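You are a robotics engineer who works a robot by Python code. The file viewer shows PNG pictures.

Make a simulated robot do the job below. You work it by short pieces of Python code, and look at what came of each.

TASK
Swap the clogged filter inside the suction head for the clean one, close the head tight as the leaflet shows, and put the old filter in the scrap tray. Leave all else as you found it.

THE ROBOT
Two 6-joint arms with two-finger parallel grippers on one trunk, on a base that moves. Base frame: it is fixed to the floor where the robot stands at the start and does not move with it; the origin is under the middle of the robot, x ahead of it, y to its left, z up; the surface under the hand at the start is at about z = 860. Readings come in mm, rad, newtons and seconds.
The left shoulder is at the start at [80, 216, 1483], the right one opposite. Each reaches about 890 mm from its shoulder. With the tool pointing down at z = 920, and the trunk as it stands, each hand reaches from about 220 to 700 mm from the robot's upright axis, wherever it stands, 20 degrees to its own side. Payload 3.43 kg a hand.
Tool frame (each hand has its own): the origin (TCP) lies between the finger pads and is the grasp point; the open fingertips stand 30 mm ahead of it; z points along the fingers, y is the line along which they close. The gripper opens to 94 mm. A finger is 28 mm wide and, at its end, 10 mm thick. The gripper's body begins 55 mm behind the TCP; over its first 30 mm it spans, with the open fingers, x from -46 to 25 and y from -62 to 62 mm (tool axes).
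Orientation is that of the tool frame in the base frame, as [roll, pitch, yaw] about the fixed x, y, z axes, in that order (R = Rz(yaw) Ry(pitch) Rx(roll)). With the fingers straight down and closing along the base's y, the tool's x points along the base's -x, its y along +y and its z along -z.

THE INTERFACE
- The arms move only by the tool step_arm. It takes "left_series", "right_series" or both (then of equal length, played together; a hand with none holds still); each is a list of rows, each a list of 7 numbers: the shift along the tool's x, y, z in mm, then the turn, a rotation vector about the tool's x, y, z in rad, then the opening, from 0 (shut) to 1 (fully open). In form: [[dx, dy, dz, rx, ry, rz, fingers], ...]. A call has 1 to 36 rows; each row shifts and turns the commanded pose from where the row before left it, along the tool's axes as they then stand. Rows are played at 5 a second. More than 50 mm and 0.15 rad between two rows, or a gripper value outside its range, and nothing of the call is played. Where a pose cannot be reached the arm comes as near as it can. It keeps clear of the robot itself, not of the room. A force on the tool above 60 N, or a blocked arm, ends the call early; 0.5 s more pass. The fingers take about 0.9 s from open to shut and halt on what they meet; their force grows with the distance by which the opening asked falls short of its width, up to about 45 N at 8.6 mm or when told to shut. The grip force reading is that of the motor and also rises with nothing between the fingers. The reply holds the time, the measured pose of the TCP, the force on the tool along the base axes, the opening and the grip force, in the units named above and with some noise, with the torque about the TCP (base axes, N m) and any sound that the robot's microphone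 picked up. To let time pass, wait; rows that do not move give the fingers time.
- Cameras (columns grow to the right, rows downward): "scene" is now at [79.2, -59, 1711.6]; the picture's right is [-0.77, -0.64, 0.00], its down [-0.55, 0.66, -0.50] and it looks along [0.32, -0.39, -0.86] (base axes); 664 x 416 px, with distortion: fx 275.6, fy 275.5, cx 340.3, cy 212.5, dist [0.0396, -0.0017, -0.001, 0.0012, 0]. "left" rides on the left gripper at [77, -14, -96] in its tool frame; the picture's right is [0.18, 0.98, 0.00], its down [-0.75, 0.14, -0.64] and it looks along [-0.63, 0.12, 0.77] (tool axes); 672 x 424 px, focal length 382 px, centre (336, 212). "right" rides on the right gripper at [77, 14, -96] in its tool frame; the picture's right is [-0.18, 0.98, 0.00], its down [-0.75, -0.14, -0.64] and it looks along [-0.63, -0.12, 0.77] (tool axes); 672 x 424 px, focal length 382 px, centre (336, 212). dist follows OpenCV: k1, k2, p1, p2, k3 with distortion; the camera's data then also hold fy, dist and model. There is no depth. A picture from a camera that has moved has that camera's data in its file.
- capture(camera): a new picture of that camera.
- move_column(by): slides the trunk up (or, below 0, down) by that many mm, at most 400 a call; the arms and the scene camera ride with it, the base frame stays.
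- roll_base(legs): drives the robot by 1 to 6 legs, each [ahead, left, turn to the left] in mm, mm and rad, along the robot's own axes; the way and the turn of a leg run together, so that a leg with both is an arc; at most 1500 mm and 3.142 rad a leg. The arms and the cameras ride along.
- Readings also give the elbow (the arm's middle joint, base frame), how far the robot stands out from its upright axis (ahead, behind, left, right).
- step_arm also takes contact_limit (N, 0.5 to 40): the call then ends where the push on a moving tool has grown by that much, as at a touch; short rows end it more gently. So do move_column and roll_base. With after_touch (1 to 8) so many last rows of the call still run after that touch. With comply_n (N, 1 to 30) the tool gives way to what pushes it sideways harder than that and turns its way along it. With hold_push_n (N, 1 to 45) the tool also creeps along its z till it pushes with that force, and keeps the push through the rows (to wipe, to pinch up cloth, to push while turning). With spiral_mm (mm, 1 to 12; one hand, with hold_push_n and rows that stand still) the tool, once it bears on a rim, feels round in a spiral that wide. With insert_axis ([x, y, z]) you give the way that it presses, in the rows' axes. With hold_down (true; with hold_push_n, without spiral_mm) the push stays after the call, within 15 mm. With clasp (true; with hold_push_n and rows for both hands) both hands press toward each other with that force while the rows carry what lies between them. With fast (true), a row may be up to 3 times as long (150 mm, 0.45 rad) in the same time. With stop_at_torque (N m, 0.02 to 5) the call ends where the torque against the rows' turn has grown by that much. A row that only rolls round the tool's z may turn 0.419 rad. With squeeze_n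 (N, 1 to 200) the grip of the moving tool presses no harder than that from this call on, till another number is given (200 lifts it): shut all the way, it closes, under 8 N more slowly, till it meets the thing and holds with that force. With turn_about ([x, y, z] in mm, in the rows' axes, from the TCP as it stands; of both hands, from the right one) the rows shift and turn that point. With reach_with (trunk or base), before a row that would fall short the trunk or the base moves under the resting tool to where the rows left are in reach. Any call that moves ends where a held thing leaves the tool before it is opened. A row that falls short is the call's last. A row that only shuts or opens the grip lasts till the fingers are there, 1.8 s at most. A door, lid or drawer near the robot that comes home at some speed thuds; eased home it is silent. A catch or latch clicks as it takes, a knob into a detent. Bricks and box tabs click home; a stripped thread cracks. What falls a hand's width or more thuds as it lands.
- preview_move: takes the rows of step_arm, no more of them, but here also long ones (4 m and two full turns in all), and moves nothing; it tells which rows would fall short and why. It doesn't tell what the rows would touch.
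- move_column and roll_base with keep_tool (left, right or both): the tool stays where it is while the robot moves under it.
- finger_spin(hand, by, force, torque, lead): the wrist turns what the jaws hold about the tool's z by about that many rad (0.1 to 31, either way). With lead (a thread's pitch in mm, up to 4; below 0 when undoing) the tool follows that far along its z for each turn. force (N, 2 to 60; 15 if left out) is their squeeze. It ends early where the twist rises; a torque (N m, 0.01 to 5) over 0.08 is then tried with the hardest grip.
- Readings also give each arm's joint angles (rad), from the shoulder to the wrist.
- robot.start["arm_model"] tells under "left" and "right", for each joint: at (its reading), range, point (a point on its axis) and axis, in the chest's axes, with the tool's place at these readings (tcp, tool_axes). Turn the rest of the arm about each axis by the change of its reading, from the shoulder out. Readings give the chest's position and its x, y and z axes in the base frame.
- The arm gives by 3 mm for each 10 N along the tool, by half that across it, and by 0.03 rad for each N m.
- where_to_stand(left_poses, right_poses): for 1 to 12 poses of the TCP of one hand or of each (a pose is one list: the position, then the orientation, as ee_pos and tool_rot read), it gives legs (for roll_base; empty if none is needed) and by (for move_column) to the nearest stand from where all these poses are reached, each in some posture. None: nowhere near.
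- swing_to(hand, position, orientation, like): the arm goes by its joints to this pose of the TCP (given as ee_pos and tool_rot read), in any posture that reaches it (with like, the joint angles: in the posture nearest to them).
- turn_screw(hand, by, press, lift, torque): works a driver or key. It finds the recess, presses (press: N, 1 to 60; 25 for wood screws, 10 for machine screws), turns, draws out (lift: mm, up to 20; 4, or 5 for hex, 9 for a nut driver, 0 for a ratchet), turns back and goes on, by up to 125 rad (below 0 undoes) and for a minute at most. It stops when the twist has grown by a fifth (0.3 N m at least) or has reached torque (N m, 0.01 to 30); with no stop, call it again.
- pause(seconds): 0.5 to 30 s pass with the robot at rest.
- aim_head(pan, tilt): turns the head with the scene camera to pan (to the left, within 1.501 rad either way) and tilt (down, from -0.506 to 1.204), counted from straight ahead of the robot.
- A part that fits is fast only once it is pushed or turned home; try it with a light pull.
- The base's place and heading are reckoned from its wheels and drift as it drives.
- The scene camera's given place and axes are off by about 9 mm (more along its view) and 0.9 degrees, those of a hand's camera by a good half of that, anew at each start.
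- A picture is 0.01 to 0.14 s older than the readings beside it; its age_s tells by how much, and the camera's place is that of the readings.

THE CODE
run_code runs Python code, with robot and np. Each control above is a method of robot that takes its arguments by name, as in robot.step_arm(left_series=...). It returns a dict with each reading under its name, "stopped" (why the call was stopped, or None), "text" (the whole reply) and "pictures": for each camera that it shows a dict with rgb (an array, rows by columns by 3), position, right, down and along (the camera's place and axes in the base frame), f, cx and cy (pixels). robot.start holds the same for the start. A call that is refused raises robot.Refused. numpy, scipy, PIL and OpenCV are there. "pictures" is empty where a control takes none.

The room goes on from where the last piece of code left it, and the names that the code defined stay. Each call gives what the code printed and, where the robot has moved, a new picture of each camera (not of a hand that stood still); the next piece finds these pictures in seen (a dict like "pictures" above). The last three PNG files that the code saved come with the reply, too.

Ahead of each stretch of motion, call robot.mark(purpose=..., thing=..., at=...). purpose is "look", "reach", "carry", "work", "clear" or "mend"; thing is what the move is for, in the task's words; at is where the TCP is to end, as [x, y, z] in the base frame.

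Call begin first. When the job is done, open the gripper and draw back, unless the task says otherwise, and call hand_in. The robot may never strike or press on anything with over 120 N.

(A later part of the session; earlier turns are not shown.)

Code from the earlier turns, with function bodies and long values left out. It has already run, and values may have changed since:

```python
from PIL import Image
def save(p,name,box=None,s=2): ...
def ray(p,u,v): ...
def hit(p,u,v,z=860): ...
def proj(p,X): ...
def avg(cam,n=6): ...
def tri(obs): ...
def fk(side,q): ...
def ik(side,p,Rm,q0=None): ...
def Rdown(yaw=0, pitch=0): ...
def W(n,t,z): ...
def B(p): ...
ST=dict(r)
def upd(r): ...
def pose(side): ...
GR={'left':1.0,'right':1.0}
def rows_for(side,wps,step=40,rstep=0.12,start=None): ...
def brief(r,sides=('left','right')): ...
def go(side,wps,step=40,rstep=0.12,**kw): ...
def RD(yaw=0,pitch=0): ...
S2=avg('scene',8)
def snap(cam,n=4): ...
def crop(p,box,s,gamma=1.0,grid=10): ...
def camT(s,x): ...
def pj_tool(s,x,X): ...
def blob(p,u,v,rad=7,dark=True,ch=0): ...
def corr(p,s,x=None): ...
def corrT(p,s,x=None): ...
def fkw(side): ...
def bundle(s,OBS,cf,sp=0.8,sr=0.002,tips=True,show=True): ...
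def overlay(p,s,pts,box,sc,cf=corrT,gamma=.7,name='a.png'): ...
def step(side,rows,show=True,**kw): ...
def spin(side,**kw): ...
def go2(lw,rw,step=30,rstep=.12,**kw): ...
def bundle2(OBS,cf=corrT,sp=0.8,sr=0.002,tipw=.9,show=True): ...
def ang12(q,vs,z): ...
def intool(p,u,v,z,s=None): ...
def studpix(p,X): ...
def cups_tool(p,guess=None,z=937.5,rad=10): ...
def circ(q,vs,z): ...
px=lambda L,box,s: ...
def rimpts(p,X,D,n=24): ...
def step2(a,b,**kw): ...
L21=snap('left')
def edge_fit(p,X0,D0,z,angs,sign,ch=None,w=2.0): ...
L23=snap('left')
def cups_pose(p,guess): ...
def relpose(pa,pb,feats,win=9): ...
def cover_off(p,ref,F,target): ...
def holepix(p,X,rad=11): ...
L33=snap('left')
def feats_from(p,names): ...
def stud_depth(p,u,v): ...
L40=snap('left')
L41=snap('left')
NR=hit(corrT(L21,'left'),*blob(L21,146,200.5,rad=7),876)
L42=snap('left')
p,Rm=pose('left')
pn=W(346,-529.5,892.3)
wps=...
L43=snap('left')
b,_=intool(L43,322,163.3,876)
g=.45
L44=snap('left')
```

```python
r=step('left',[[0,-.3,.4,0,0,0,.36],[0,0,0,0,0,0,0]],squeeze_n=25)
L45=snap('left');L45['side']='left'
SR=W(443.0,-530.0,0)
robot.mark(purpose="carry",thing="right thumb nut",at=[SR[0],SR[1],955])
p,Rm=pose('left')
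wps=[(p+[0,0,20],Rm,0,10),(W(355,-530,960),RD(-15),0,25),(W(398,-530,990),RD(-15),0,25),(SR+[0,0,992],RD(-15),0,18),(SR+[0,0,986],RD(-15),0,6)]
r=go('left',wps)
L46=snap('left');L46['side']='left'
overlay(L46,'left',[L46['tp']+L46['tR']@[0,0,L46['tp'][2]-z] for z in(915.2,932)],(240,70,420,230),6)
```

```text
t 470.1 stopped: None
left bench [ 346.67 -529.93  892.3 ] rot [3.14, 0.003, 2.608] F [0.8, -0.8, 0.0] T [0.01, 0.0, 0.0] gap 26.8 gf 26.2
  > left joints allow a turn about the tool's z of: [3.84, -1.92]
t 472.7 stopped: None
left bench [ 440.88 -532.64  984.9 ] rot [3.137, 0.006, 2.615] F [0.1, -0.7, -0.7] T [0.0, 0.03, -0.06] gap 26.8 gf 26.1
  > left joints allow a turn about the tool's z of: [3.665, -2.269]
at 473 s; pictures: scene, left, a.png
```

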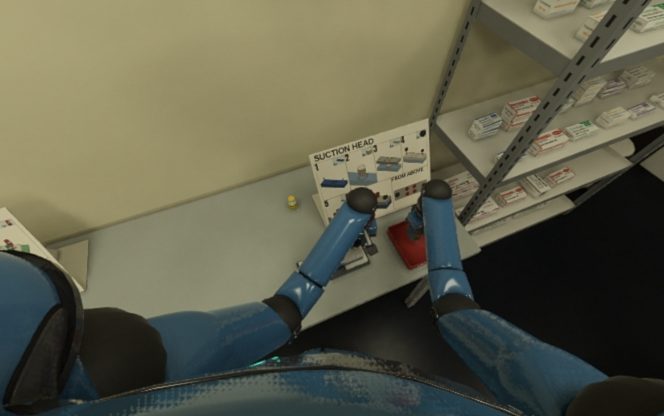

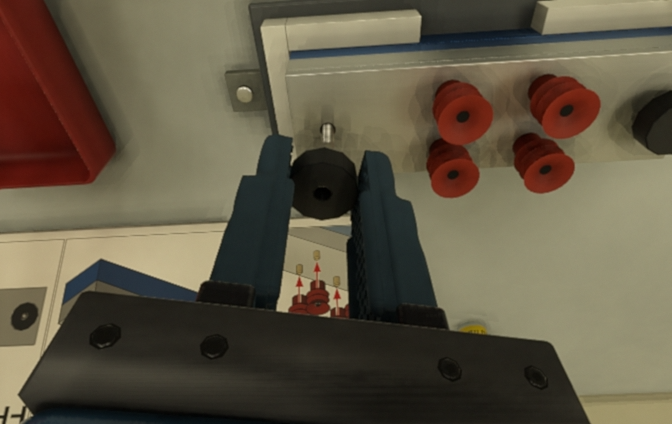

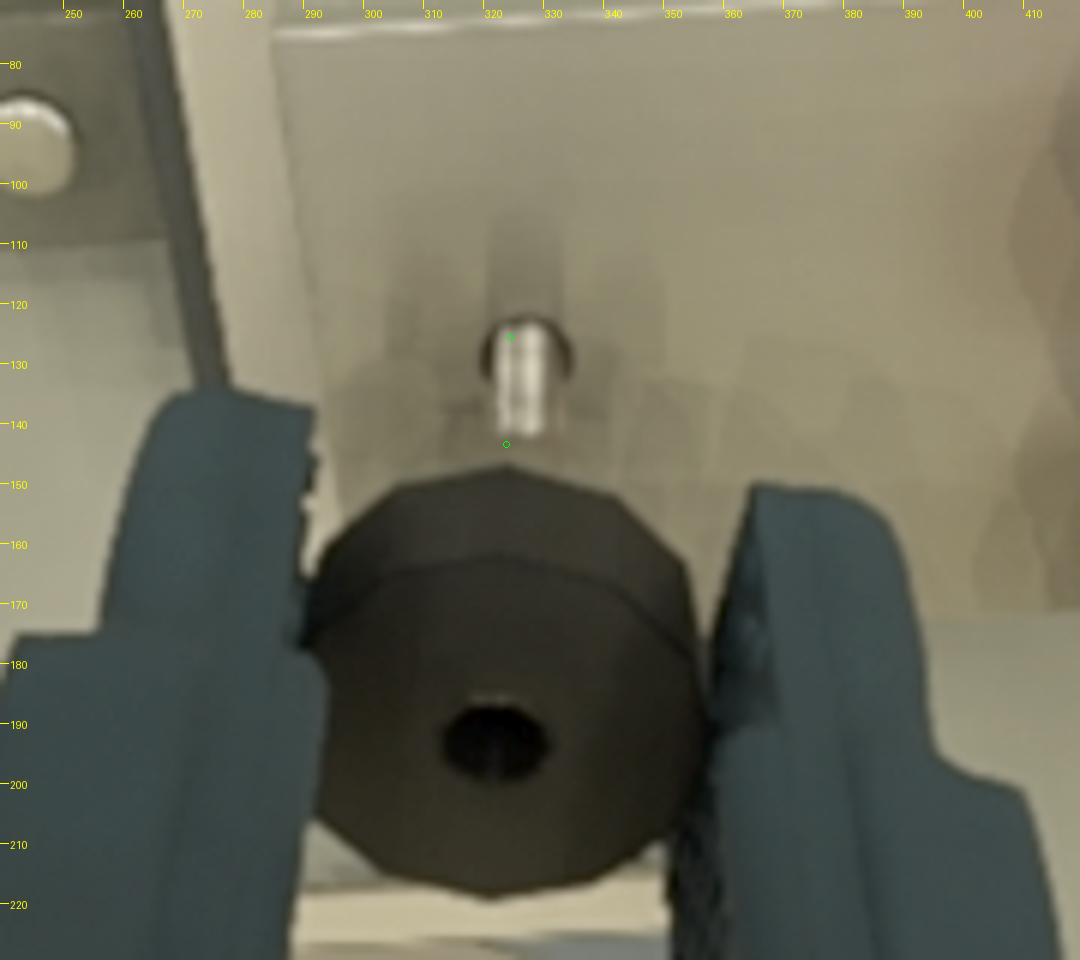

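```python
a=intool(L46,326.3,146.8,932);b=intool(L46,327.2,129,915.2);print(a,b)
XR=hit(corrT(L46,'left'),326.3,146.8,932)
r=step('left',[[-1.3,.6,6,0,0,0,0],[0,0,6,0,0,0,0],[0,0,4,0,0,0,0]],contact_limit=3)
L47=snap('left');L47['side']='left'
overlay(L47,'left',[L47['tp']+L47['tR']@[0,0,L47['tp'][2]-z] for z in(915.2,)],(240,70,420,230),6)
FR=feats_from(L46,['cup1','cup2','cup3','cup4','corner'])+[(244,94,866.5)]
tp_,tR_=relpose(L46,L47,FR);print('stud in tool',tR_.T@(XR-tp_))
```

```text
(array([-1.46,  1.36, 52.92]), array([ 443.01, -531.55,  932.  ])) (array([-1.45,  1.54, 69.72]), array([ 443.17, -531.34,  915.2 ]))
t 473.7 stopped: None
left bench [ 442.19 -530.95  968.7 ] rot [3.134, 0.002, 2.616] F [-0.9, -0.2, -0.2] T [0.0, -0.01, 0.0] gap 26.8 gf 26.1
  > left joints allow a turn about the tool's z of: [3.665, -2.269]
match [0.99, 0.99, 0.98, 0.98, 0.88, 0.97] res [ 0.18 -0.01  0.   -0.02  0.    0.06 -0.11 -0.04 -0.07 -0.05 -0.01  0.1 ]
stud in tool [-0.43  0.58 37.15]
at 474 s; pictures: scene, left, a.png
```

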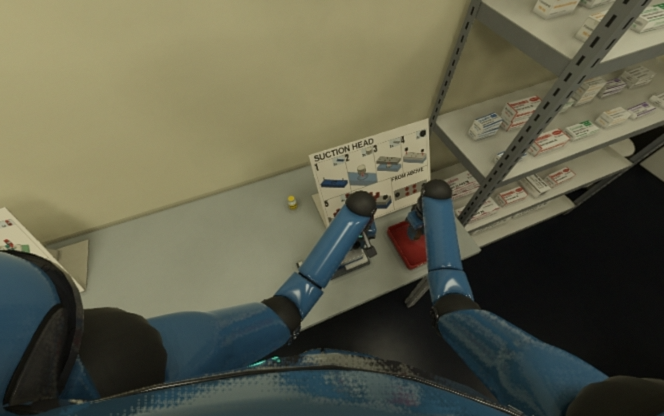

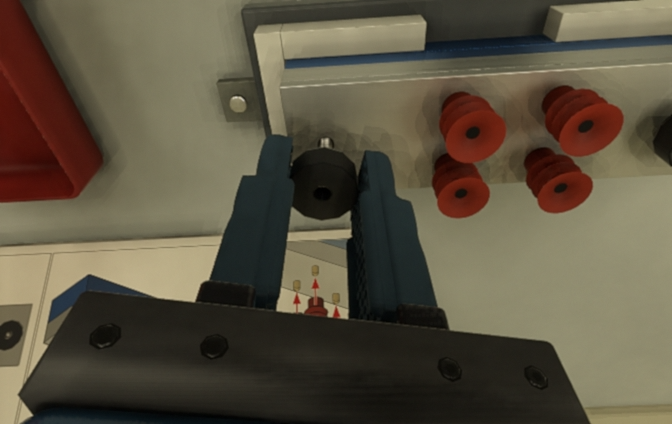

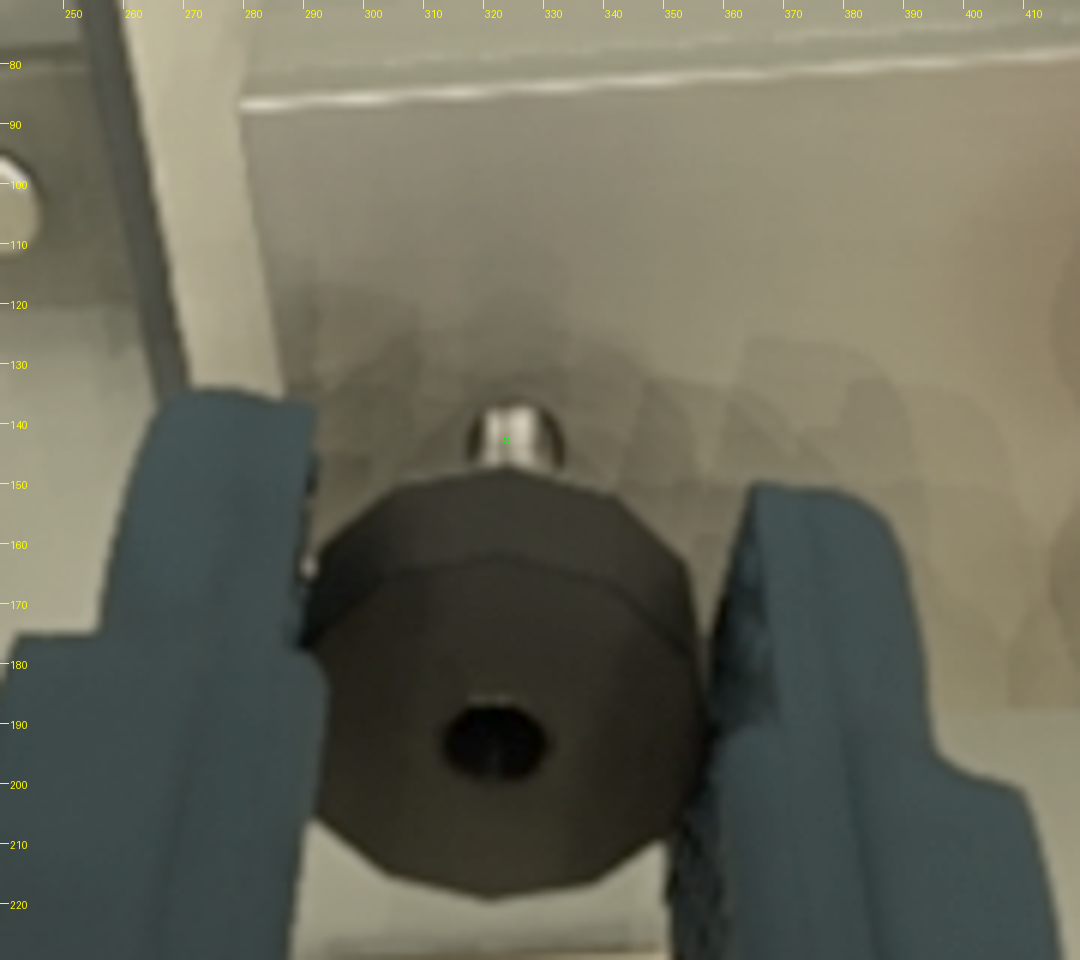

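```python
r=step('left',[[-.4,.3,1.5,0,0,0,0]]+[[0,0,1.5,0,0,0,0]]*3+[[0,0,2,0,0,0,0]]*7,contact_limit=3)
L48=snap('left');L48['side']='left'
tp_,tR_=relpose(L46,L48,FR);print('stud in tool',tR_.T@(XR-tp_))
```

```text
t 475.2 stopped: stopped in row 5 (left hand): the force on the tool changed by as much as was asked; the commanded pose now lies on the row's line, as far along as the tool got
left bench [ 444.51 -529.18  965.5 ] rot [3.137, 0.004, 2.614] F [-2.7, -0.7, -1.2] T [-0.03, 0.03, 0.01] gap 26.8 gf 26.5
  > left joints allow a turn about the tool's z of: [3.665, -2.269]
  > stopped in row 5 (left hand): the force on the tool changed by as much as was asked; the commanded pose now lies on the row's line, as far along as the tool got
match [0.99, 0.98, 0.98, 0.98, 0.88, 0.94] res [ 0.1   0.03  0.13 -0.18 -0.15  0.    0.03  0.07 -0.12  0.04 -0.   -0.02]
stud in tool [ 0.12 -0.65 32.81]
at 475 s; pictures: scene, left
```

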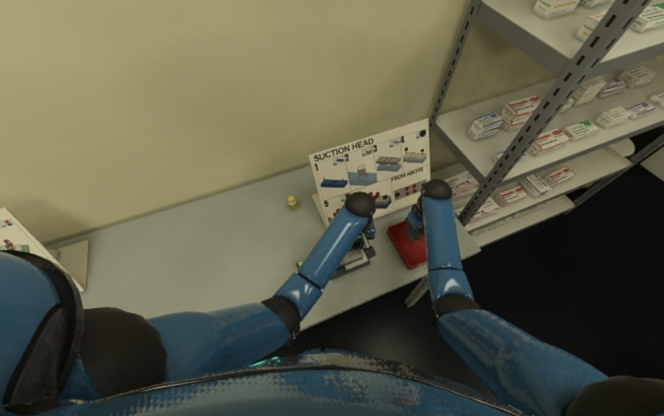

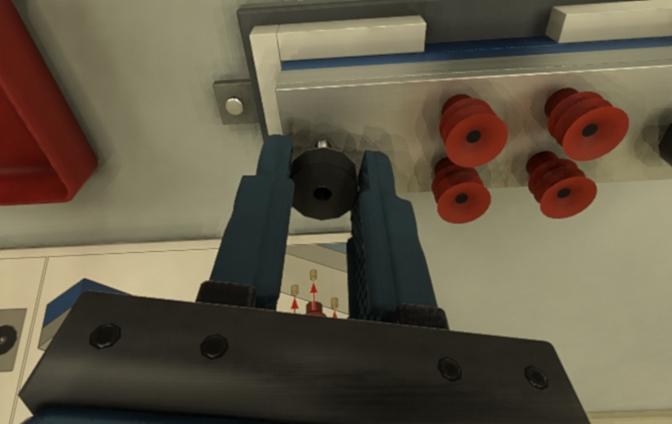

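```python
r=step('left',[[.5,-.6,.5,0,0,0,0]]+[[0,0,1.5,0,0,0,0]]*2+[[0,0,2,0,0,0,0]]*5,contact_limit=5)
L49=snap('left');L49['side']='left'
tp_,tR_=relpose(L46,L49,FR);print('stud in tool',tR_.T@(XR-tp_))
crop(L49,(240,90,420,240),6,.6).save('a.png')
```

```text
t 477.1 stopped: None
left bench [ 443.81 -529.68  954.  ] rot [3.137, 0.004, 2.614] F [0.1, 0.8, 2.1] T [-0.02, 0.04, -0.01] gap 26.8 gf 26.1
  > left joints allow a turn about the tool's z of: [3.665, -2.269]
match [0.99, 0.99, 0.99, 0.97, 0.86, 0.96] res [ 0.31 -0.01 -0.08 -0.1   0.15  0.09 -0.43 -0.06 -0.14 -0.1   0.06  0.36]
stud in tool [-0.35 -0.19 22.12]
at 477 s; pictures: scene, left, a.png
```

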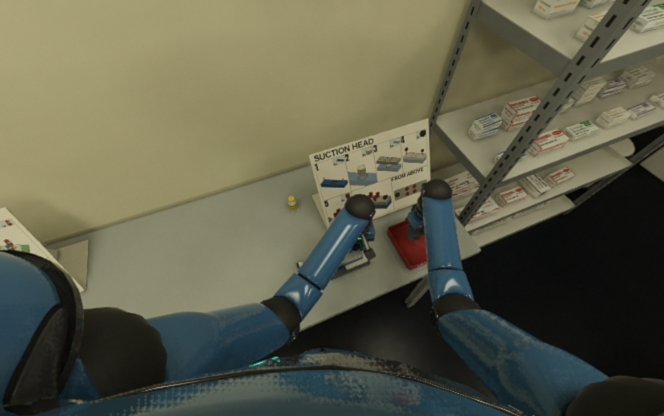

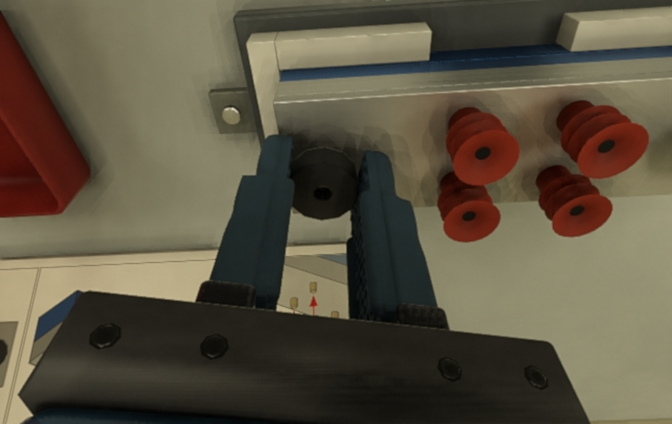

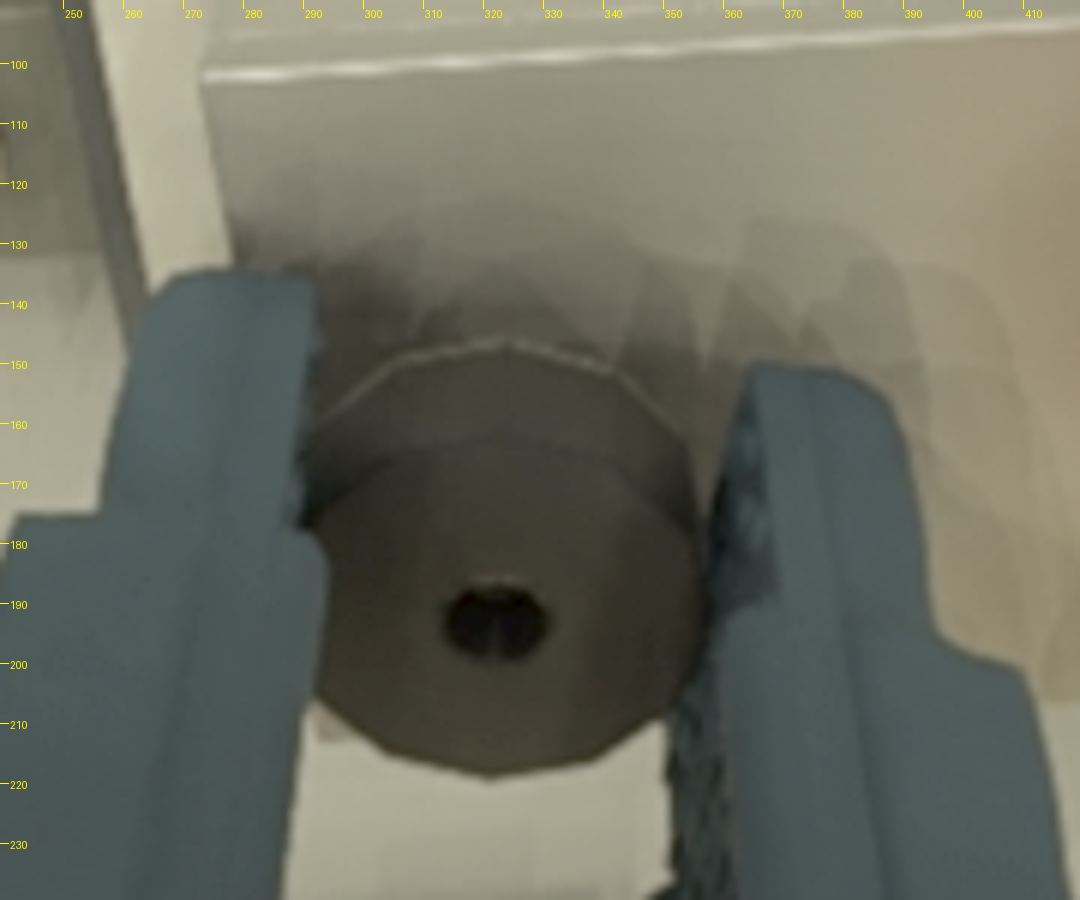

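```python
robot.mark(purpose="work",thing="right thumb nut",at=[SR[0],SR[1],950])
r=spin('left',by=31,force=15,lead=1.0)
L50=snap('left');L50['side']='left'
crop(L50,(240,90,420,240),6,.6).save('a.png')
```

```text
t 538.0 stopped: None
left bench [ 443.06 -529.57  949.2 ] rot [3.139, -0.01, -0.71] F [0.3, -0.5, 1.2] T [0.0, 0.03, -0.02] gap 41.9 gf 0.1
  > fingers rolled: 19.024
  > strokes: 7
at 538 s; pictures: scene, left, a.png
```

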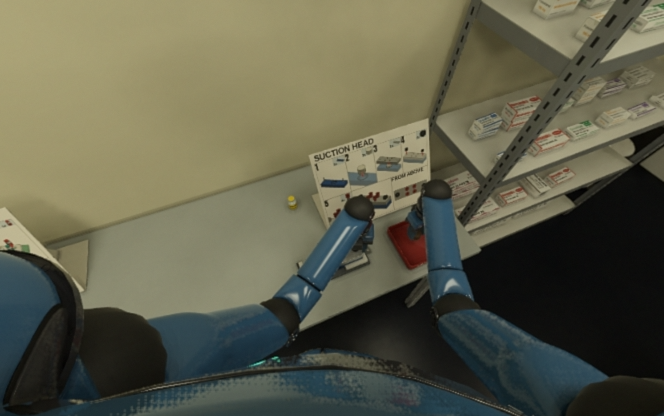

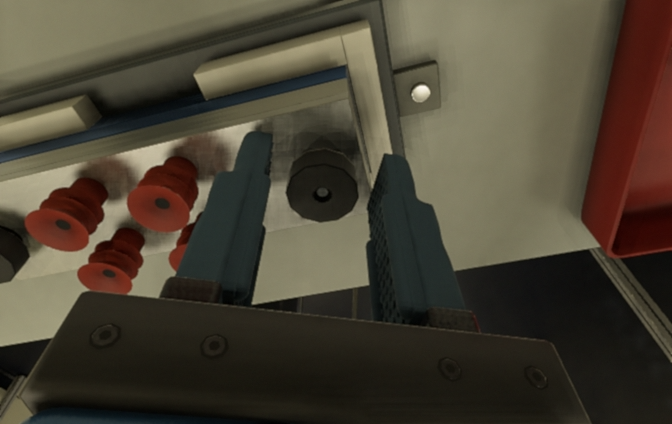

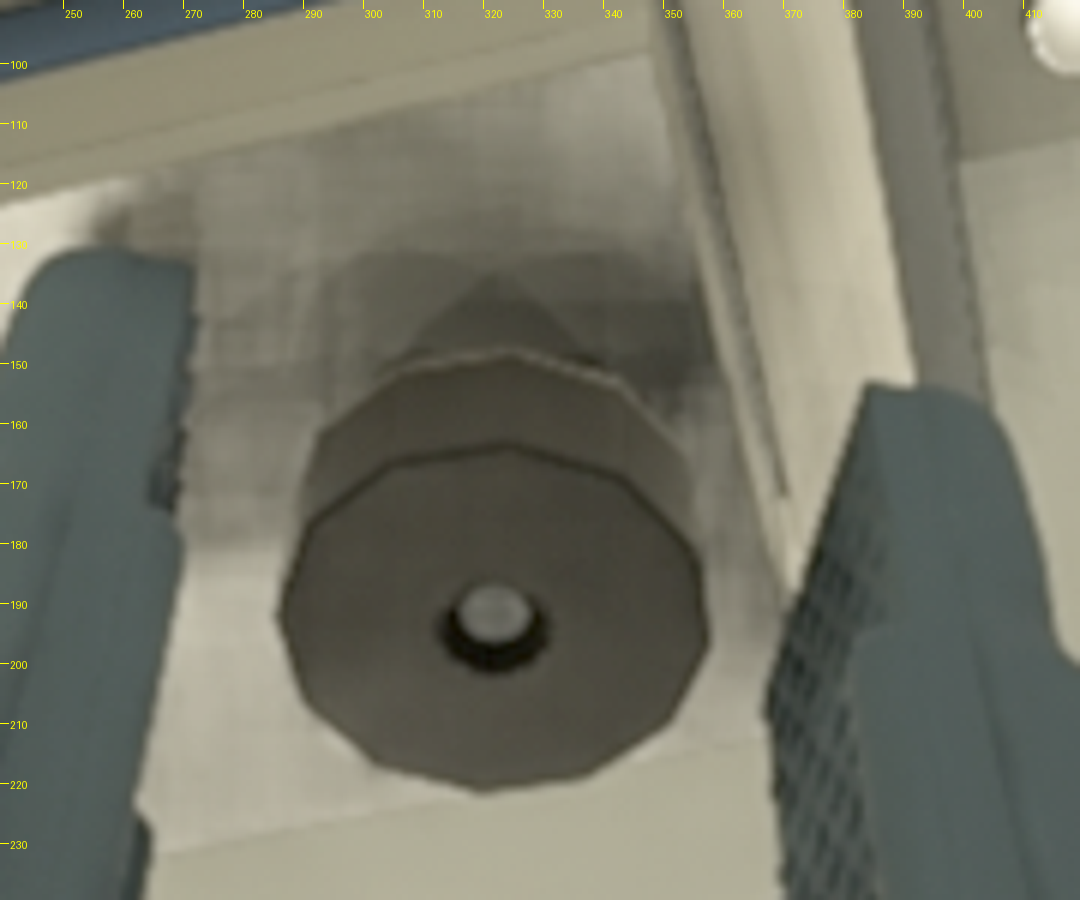

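```python
r=step('left',[[0,0,-1.5,0,0,0,GR['left']]],show=False)
r=spin('left',by=14,force=15,lead=1.0)
L51=snap('left');L51['side']='left';print(ST['left_joint angles'])
print(stud_depth(L51,322,192))
Image.fromarray(np.hstack([np.array(crop(p,(270,130,380,240),5,.6)) for p in(L42,L51)])).save('a.png')
```

```text
t 596.6 stopped: it turns too hard, or the strokes slip, at about 0.33 N m
left bench [ 443.39 -530.42  948.8 ] rot [-3.134, 0.006, 2.545] F [-0.4, 0.4, -0.2] T [0.0, 0.0, -0.03] gap 41.9 gf 0.1
  > fingers rolled: 6.772
  > strokes: 6
  > stopped: it turns too hard, or the strokes slip, at about 0.33 N m
[-0.482, 0.255, 0.0, 1.475, 0.003, -1.719, 0.674]
[322.78 191.27  -4.6    5.1    8.2   28.2 ]
at 597 s; pictures: scene, left, a.png
```

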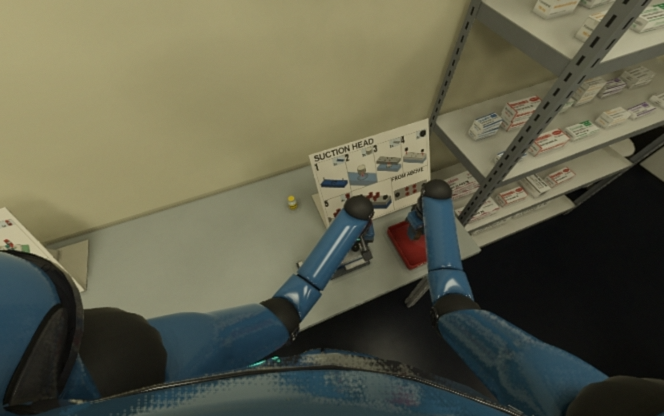

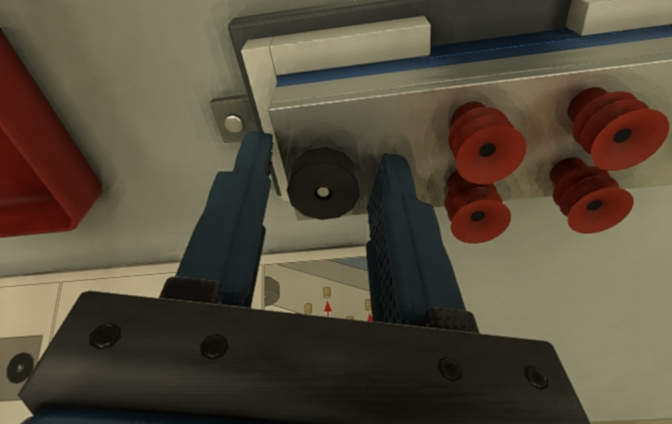

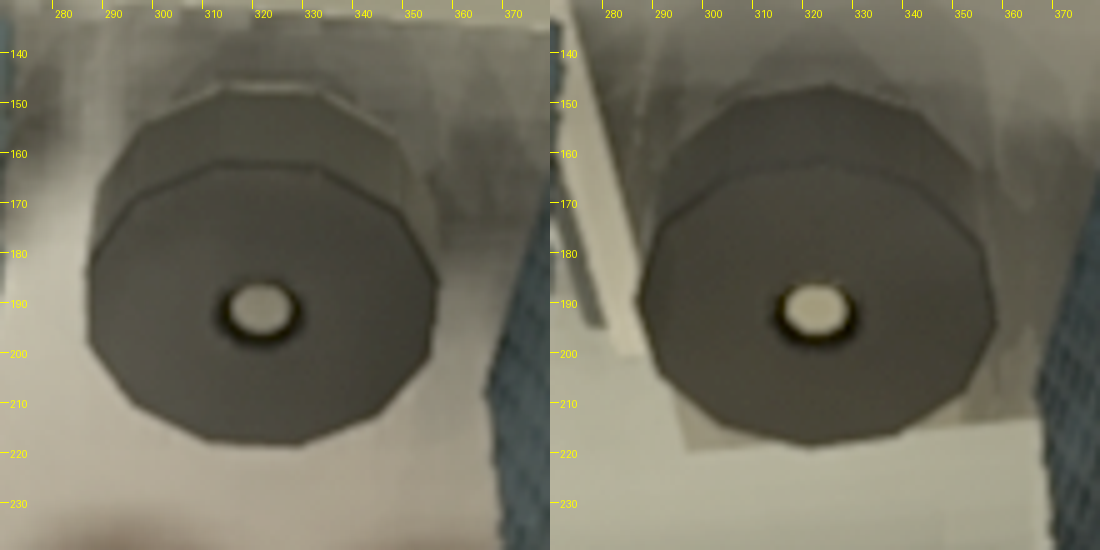

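```python
r=step('left',[[0,0,-.8,0,0,0,.36],[0,0,0,0,0,0,0]],squeeze_n=200)
L52=snap('left');L52['side']='left'
for i in range(10):
    r=step('left',[[0,0,0,0,0,.04,0]],show=False)
    print(ST['left_tool_rot'],ST['left_wrist_torque'],ST['left_ft_force'],ST['left_finger_gap'],r['stopped'],[l for l in r['text'].split('\n') if 'sound' in l or 'hear' in l])
    if ST['left_wrist_torque'][2]>.29: break
L53=snap('left');L53['side']='left'
Image.fromarray(np.hstack([np.array(crop(p,(270,130,380,240),5,.6)) for p in(L52,L53)])).save('a.png')
```

```text
t 597.8 stopped: None
left bench [ 443.2  -529.33  951.2 ] rot [-3.133, 0.006, 2.545] F [-0.3, 0.9, 0.3] T [-0.01, -0.03, -0.01] gap 24.8 gf 45.0
  > left joints allow a turn about the tool's z of: [3.665, -2.269]
[-3.134, 0.006, 2.516] [0.06, -0.04, 0.35] [0.0, -0.6, 0.4] 24.8 None []
at 598 s; pictures: scene, left, a.png
```

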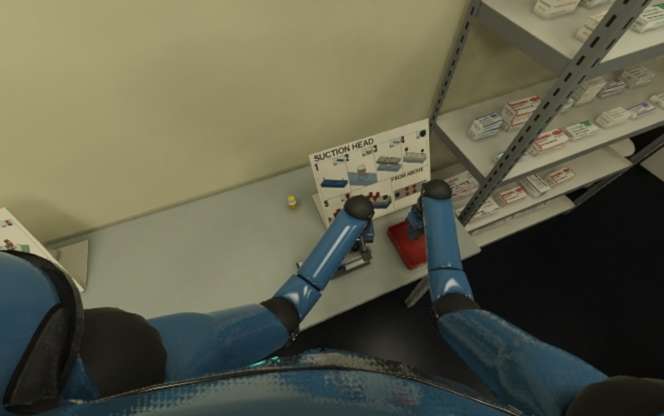

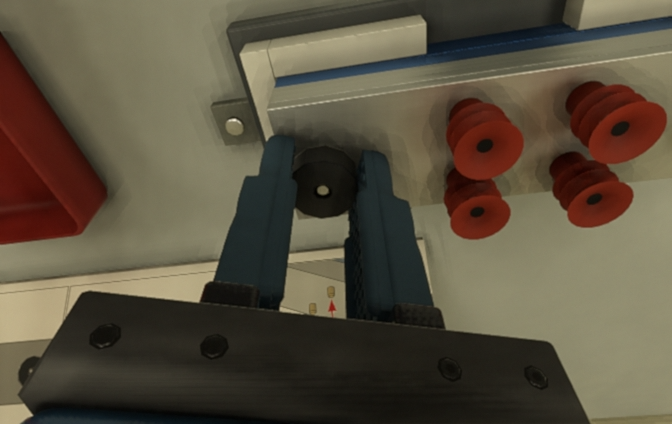

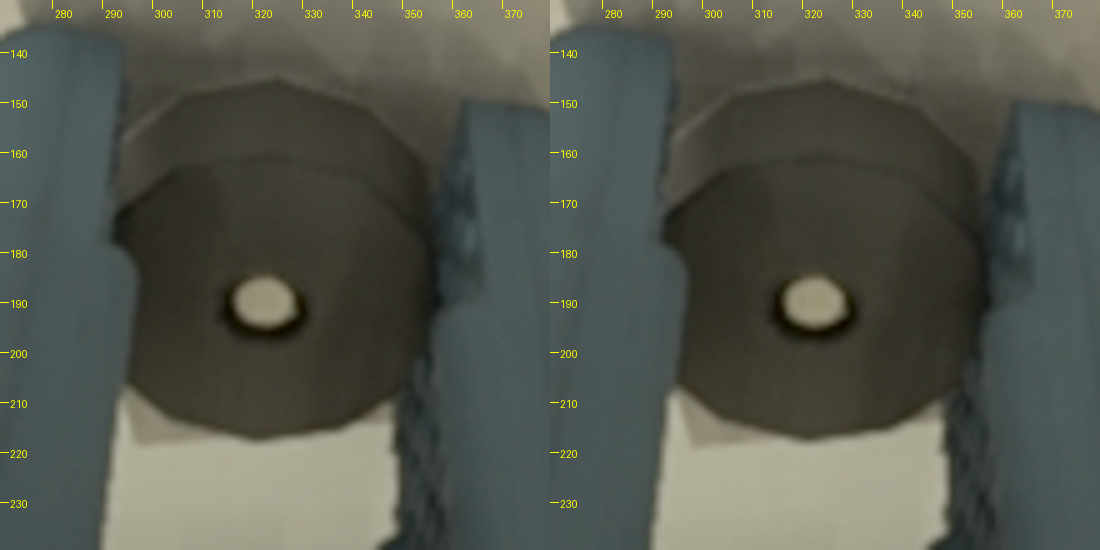

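```python
robot.mark(purpose="clear",thing="right thumb nut",at=list(W(440,-330,1005)))
r=step('left',[[0,0,0,0,0,0,.46]],show=False)
p,Rm=pose('left')
wps=[(p+[0,0,16],Rm,.46,8),(p+[0,0,40],Rm,.55,13),(W(440,-480,1005),RD(-25),.8,22),(W(440,-350,1005),RD(-45),1.0,30),(W(440,-330,1005),RD(-48),1.0,12)]
r=go('left',wps)
robot.mark(purpose="carry",thing="old filter",at=list(W(412,-743,905)))
r=step('right',[[0,0,5,0,0,0,0]]*5+[[0,0,2.5,0,0,0,0]]*6,contact_limit=3)
L54=snap('left');L54['side']='left';save(L54,'a.png',None,2)
```

```text
t 602.3 stopped: None
left bench [ 441.29 -326.3  1005.1 ] rot [3.14, 0.009, 2.041] F [0.3, -0.8, 0.7] T [0.0, 0.01, 0.02] gap 93.6 gf 0.1
  > left joints allow a turn about the tool's z of: [2.793, -3.142]
t 604.8 stopped: stopped in row 10 (right hand): the force on the tool changed by as much as was asked; the commanded pose now lies on the row's line, as far along as the tool got
right bench [ 412.99 -740.75  905.7 ] rot [-3.139, -0.004, 2.874] F [0.2, -0.4, 0.8] T [0.02, 0.03, 0.01] gap 33.9 gf 11.1
  > right joints allow a turn about the tool's z of: [3.491, -2.443]
  > stopped in row 10 (right hand): the force on the tool changed by as much as was asked; the commanded pose now lies on the row's line, as far along as the tool got
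at 605 s; pictures: scene, right, left, a.png
```

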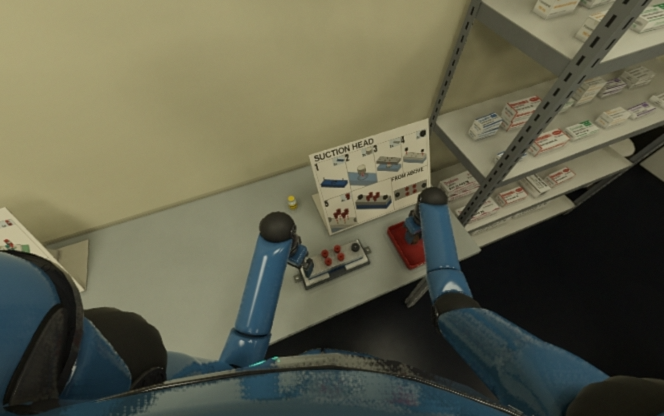

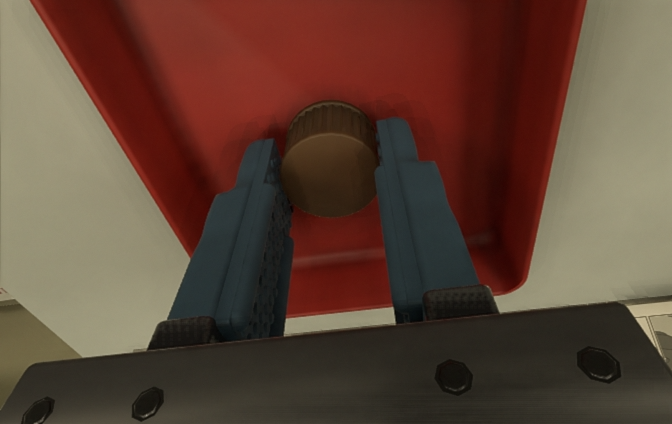

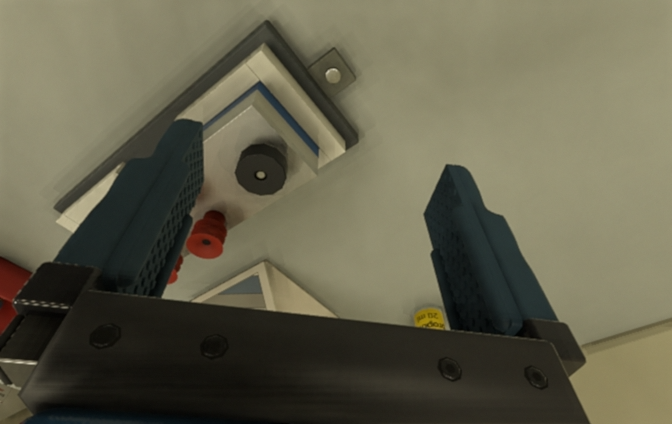

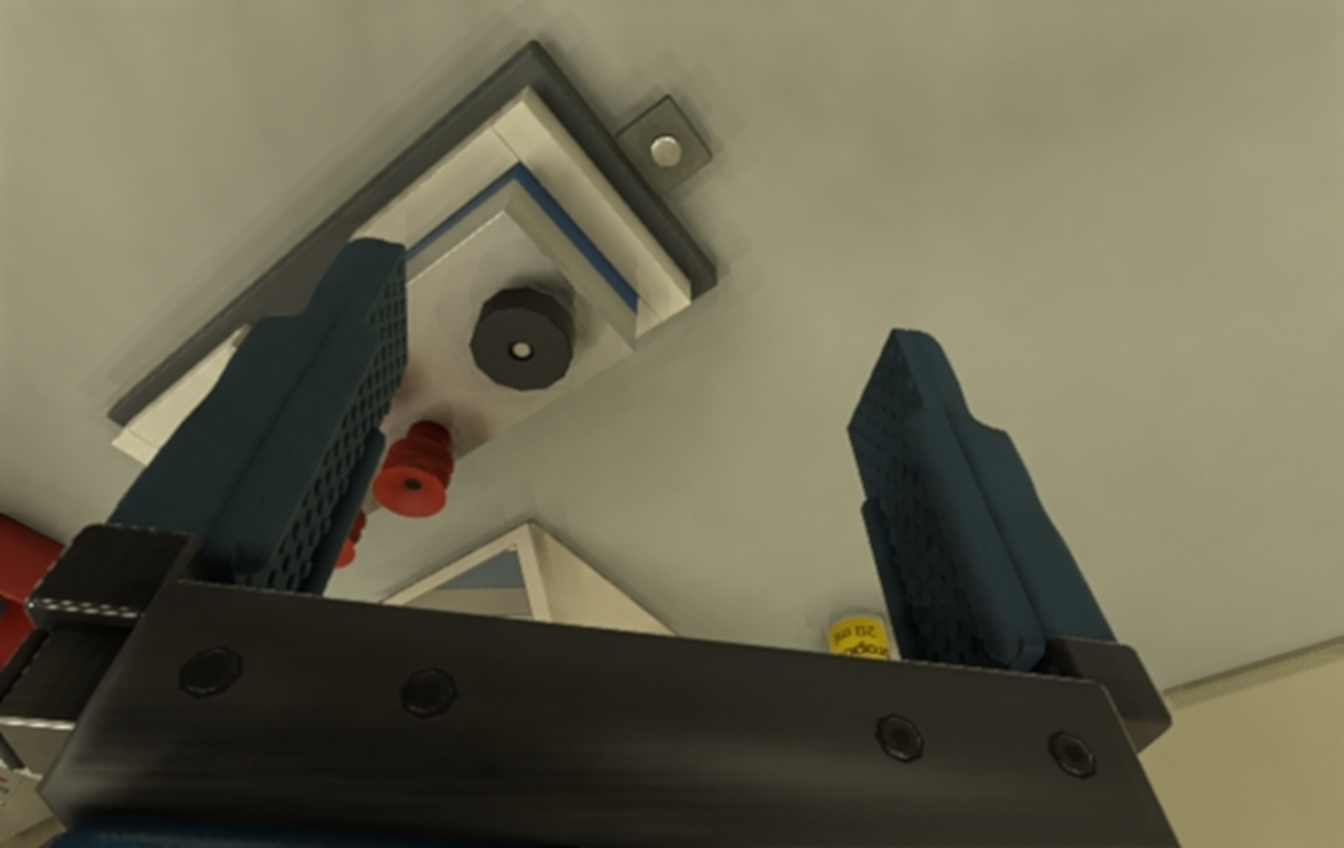

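```python
robot.mark(purpose="clear",thing="old filter",at=list(W(395,-741,1015)))
r=step('right',[[0,0,0,0,0,0,.6]],show=False)
p,Rm=pose('right')
r=go('right',[(p+[0,0,24],Rm,.6,12),(W(405,-741,985),Rm,.9,20),(W(395,-741,1015),Rm,1.0,16)])
S9=snap('scene',8);R30=snap('right')
crop(S9,(200,110,480,320),4.5,grid=0).save('a.png');save(R30,'b.png',None,1.5)
Image.fromarray(np.hstack([np.array(crop(p,(280,180,460,310),4,grid=0)) for p in(S2,S9)])).save('c.png')
```

```text
t 607.3 stopped: None
right bench [ 394.91 -741.66 1018.1 ] rot [-3.139, -0.002, 2.874] F [0.2, -0.7, -0.2] T [0.0, 0.04, -0.01] gap 93.9 gf 0.1
  > right joints allow a turn about the tool's z of: [3.491, -2.443]
at 607 s; pictures: scene, right, a.png, b.png, c.png
```

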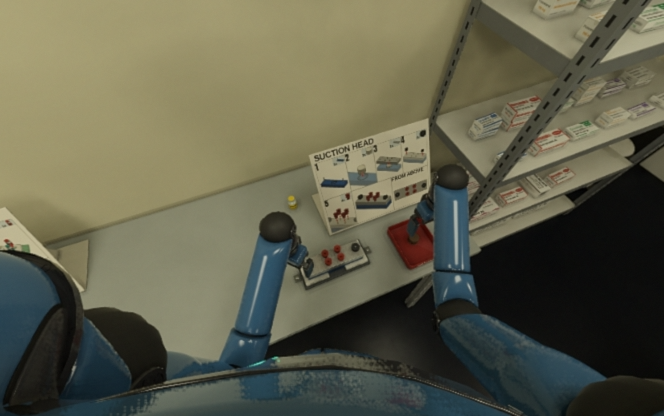

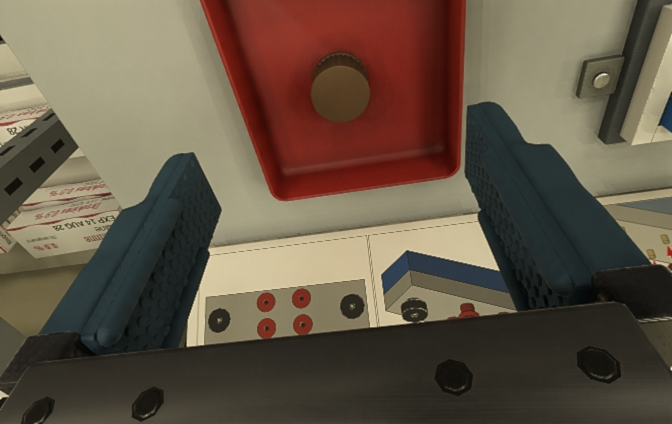

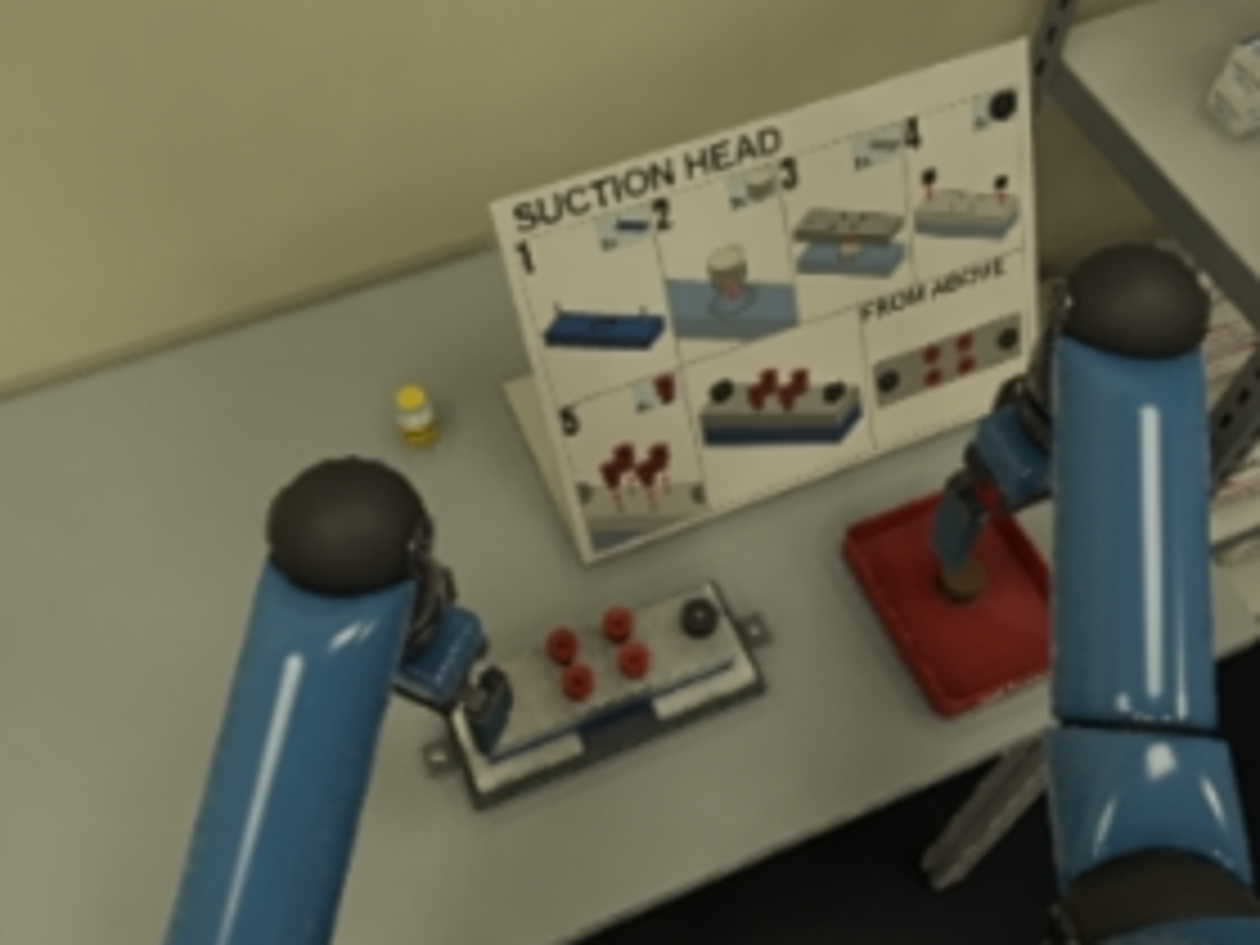

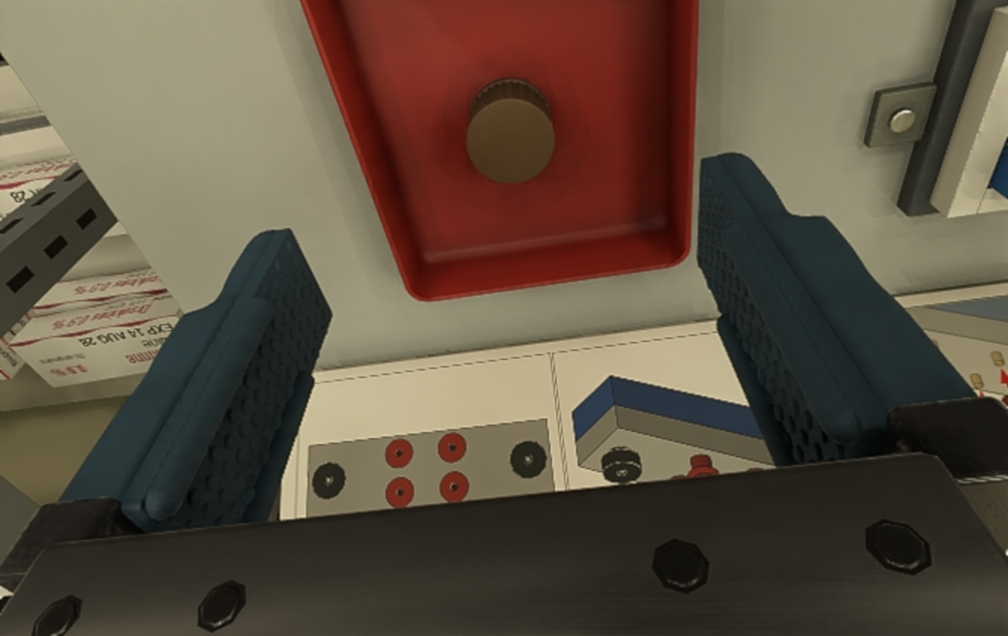

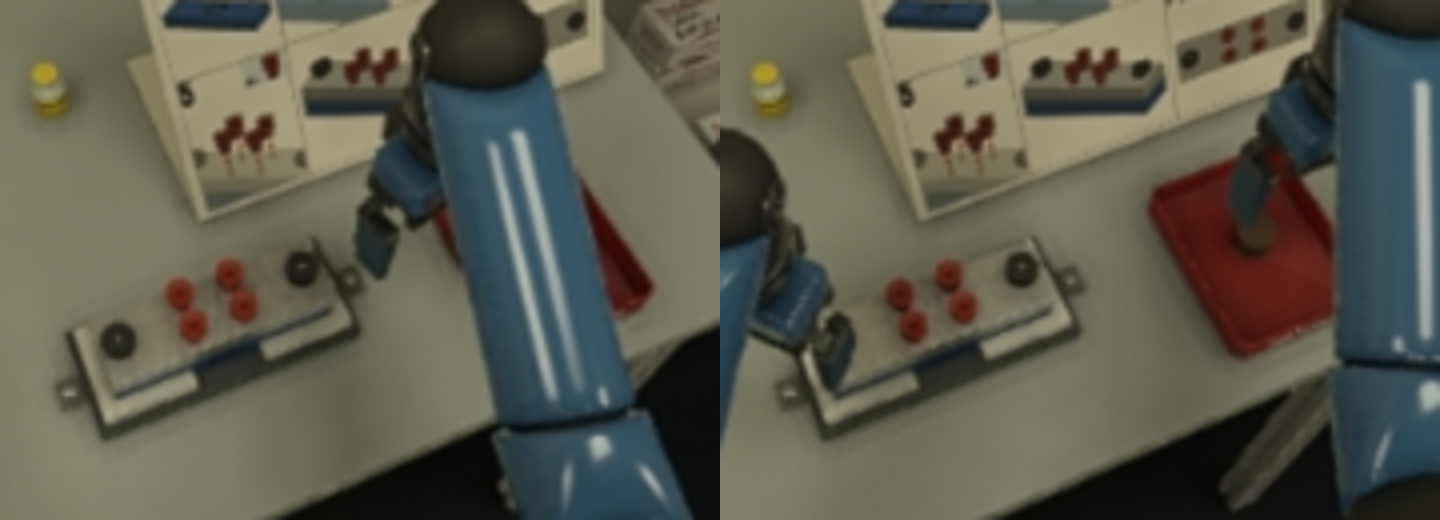

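```python
robot.mark(purpose="clear",thing="suction head",at=list(W(500,-170,1005)))
r=go('left',[(W(490,-195,1005),RD(-40),1.0,30),(W(500,-170,1005),RD(-38),1.0,14)])
S10=snap('scene',8);crop(S10,(220,150,480,320),5,grid=0).save('a.png')
```

```text
t 609.1 stopped: None
left bench [ 499.93 -170.   1004.4 ] rot [-3.141, -0.002, 2.214] F [0.3, 1.3, 0.2] T [0.02, -0.03, -0.03] gap 93.6 gf 0.0
  > left joints allow a turn about the tool's z of: [2.269, -3.491]
at 609 s; pictures: scene, left, a.png
```

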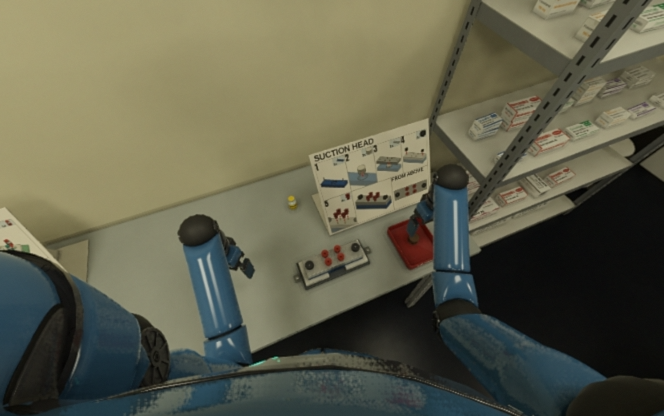

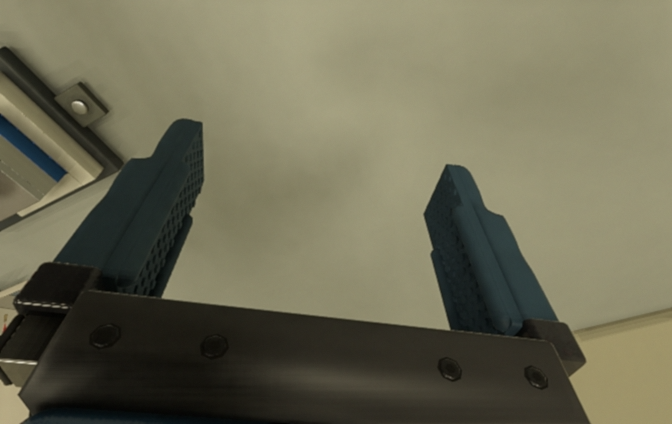

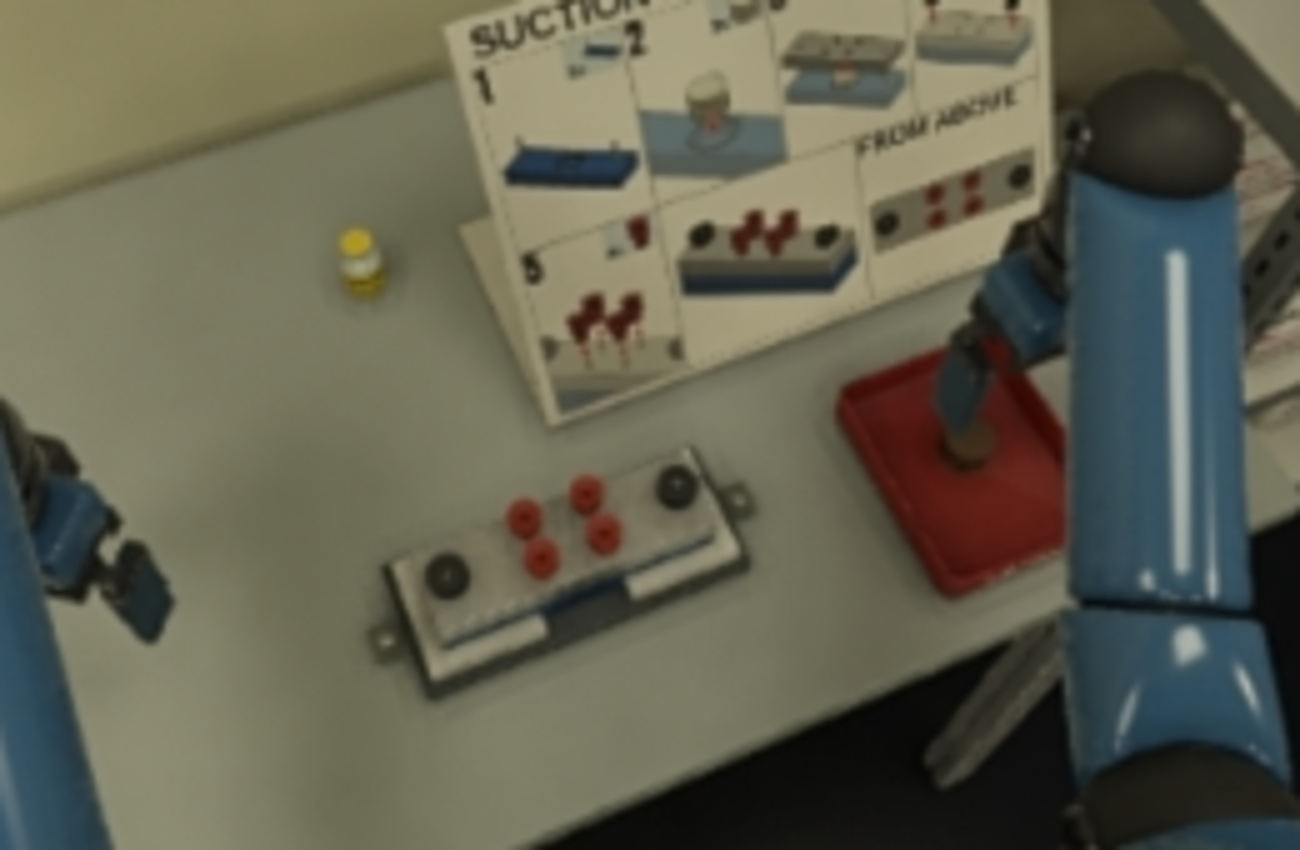

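Request:
hand_in()

```text
Handed in.
```

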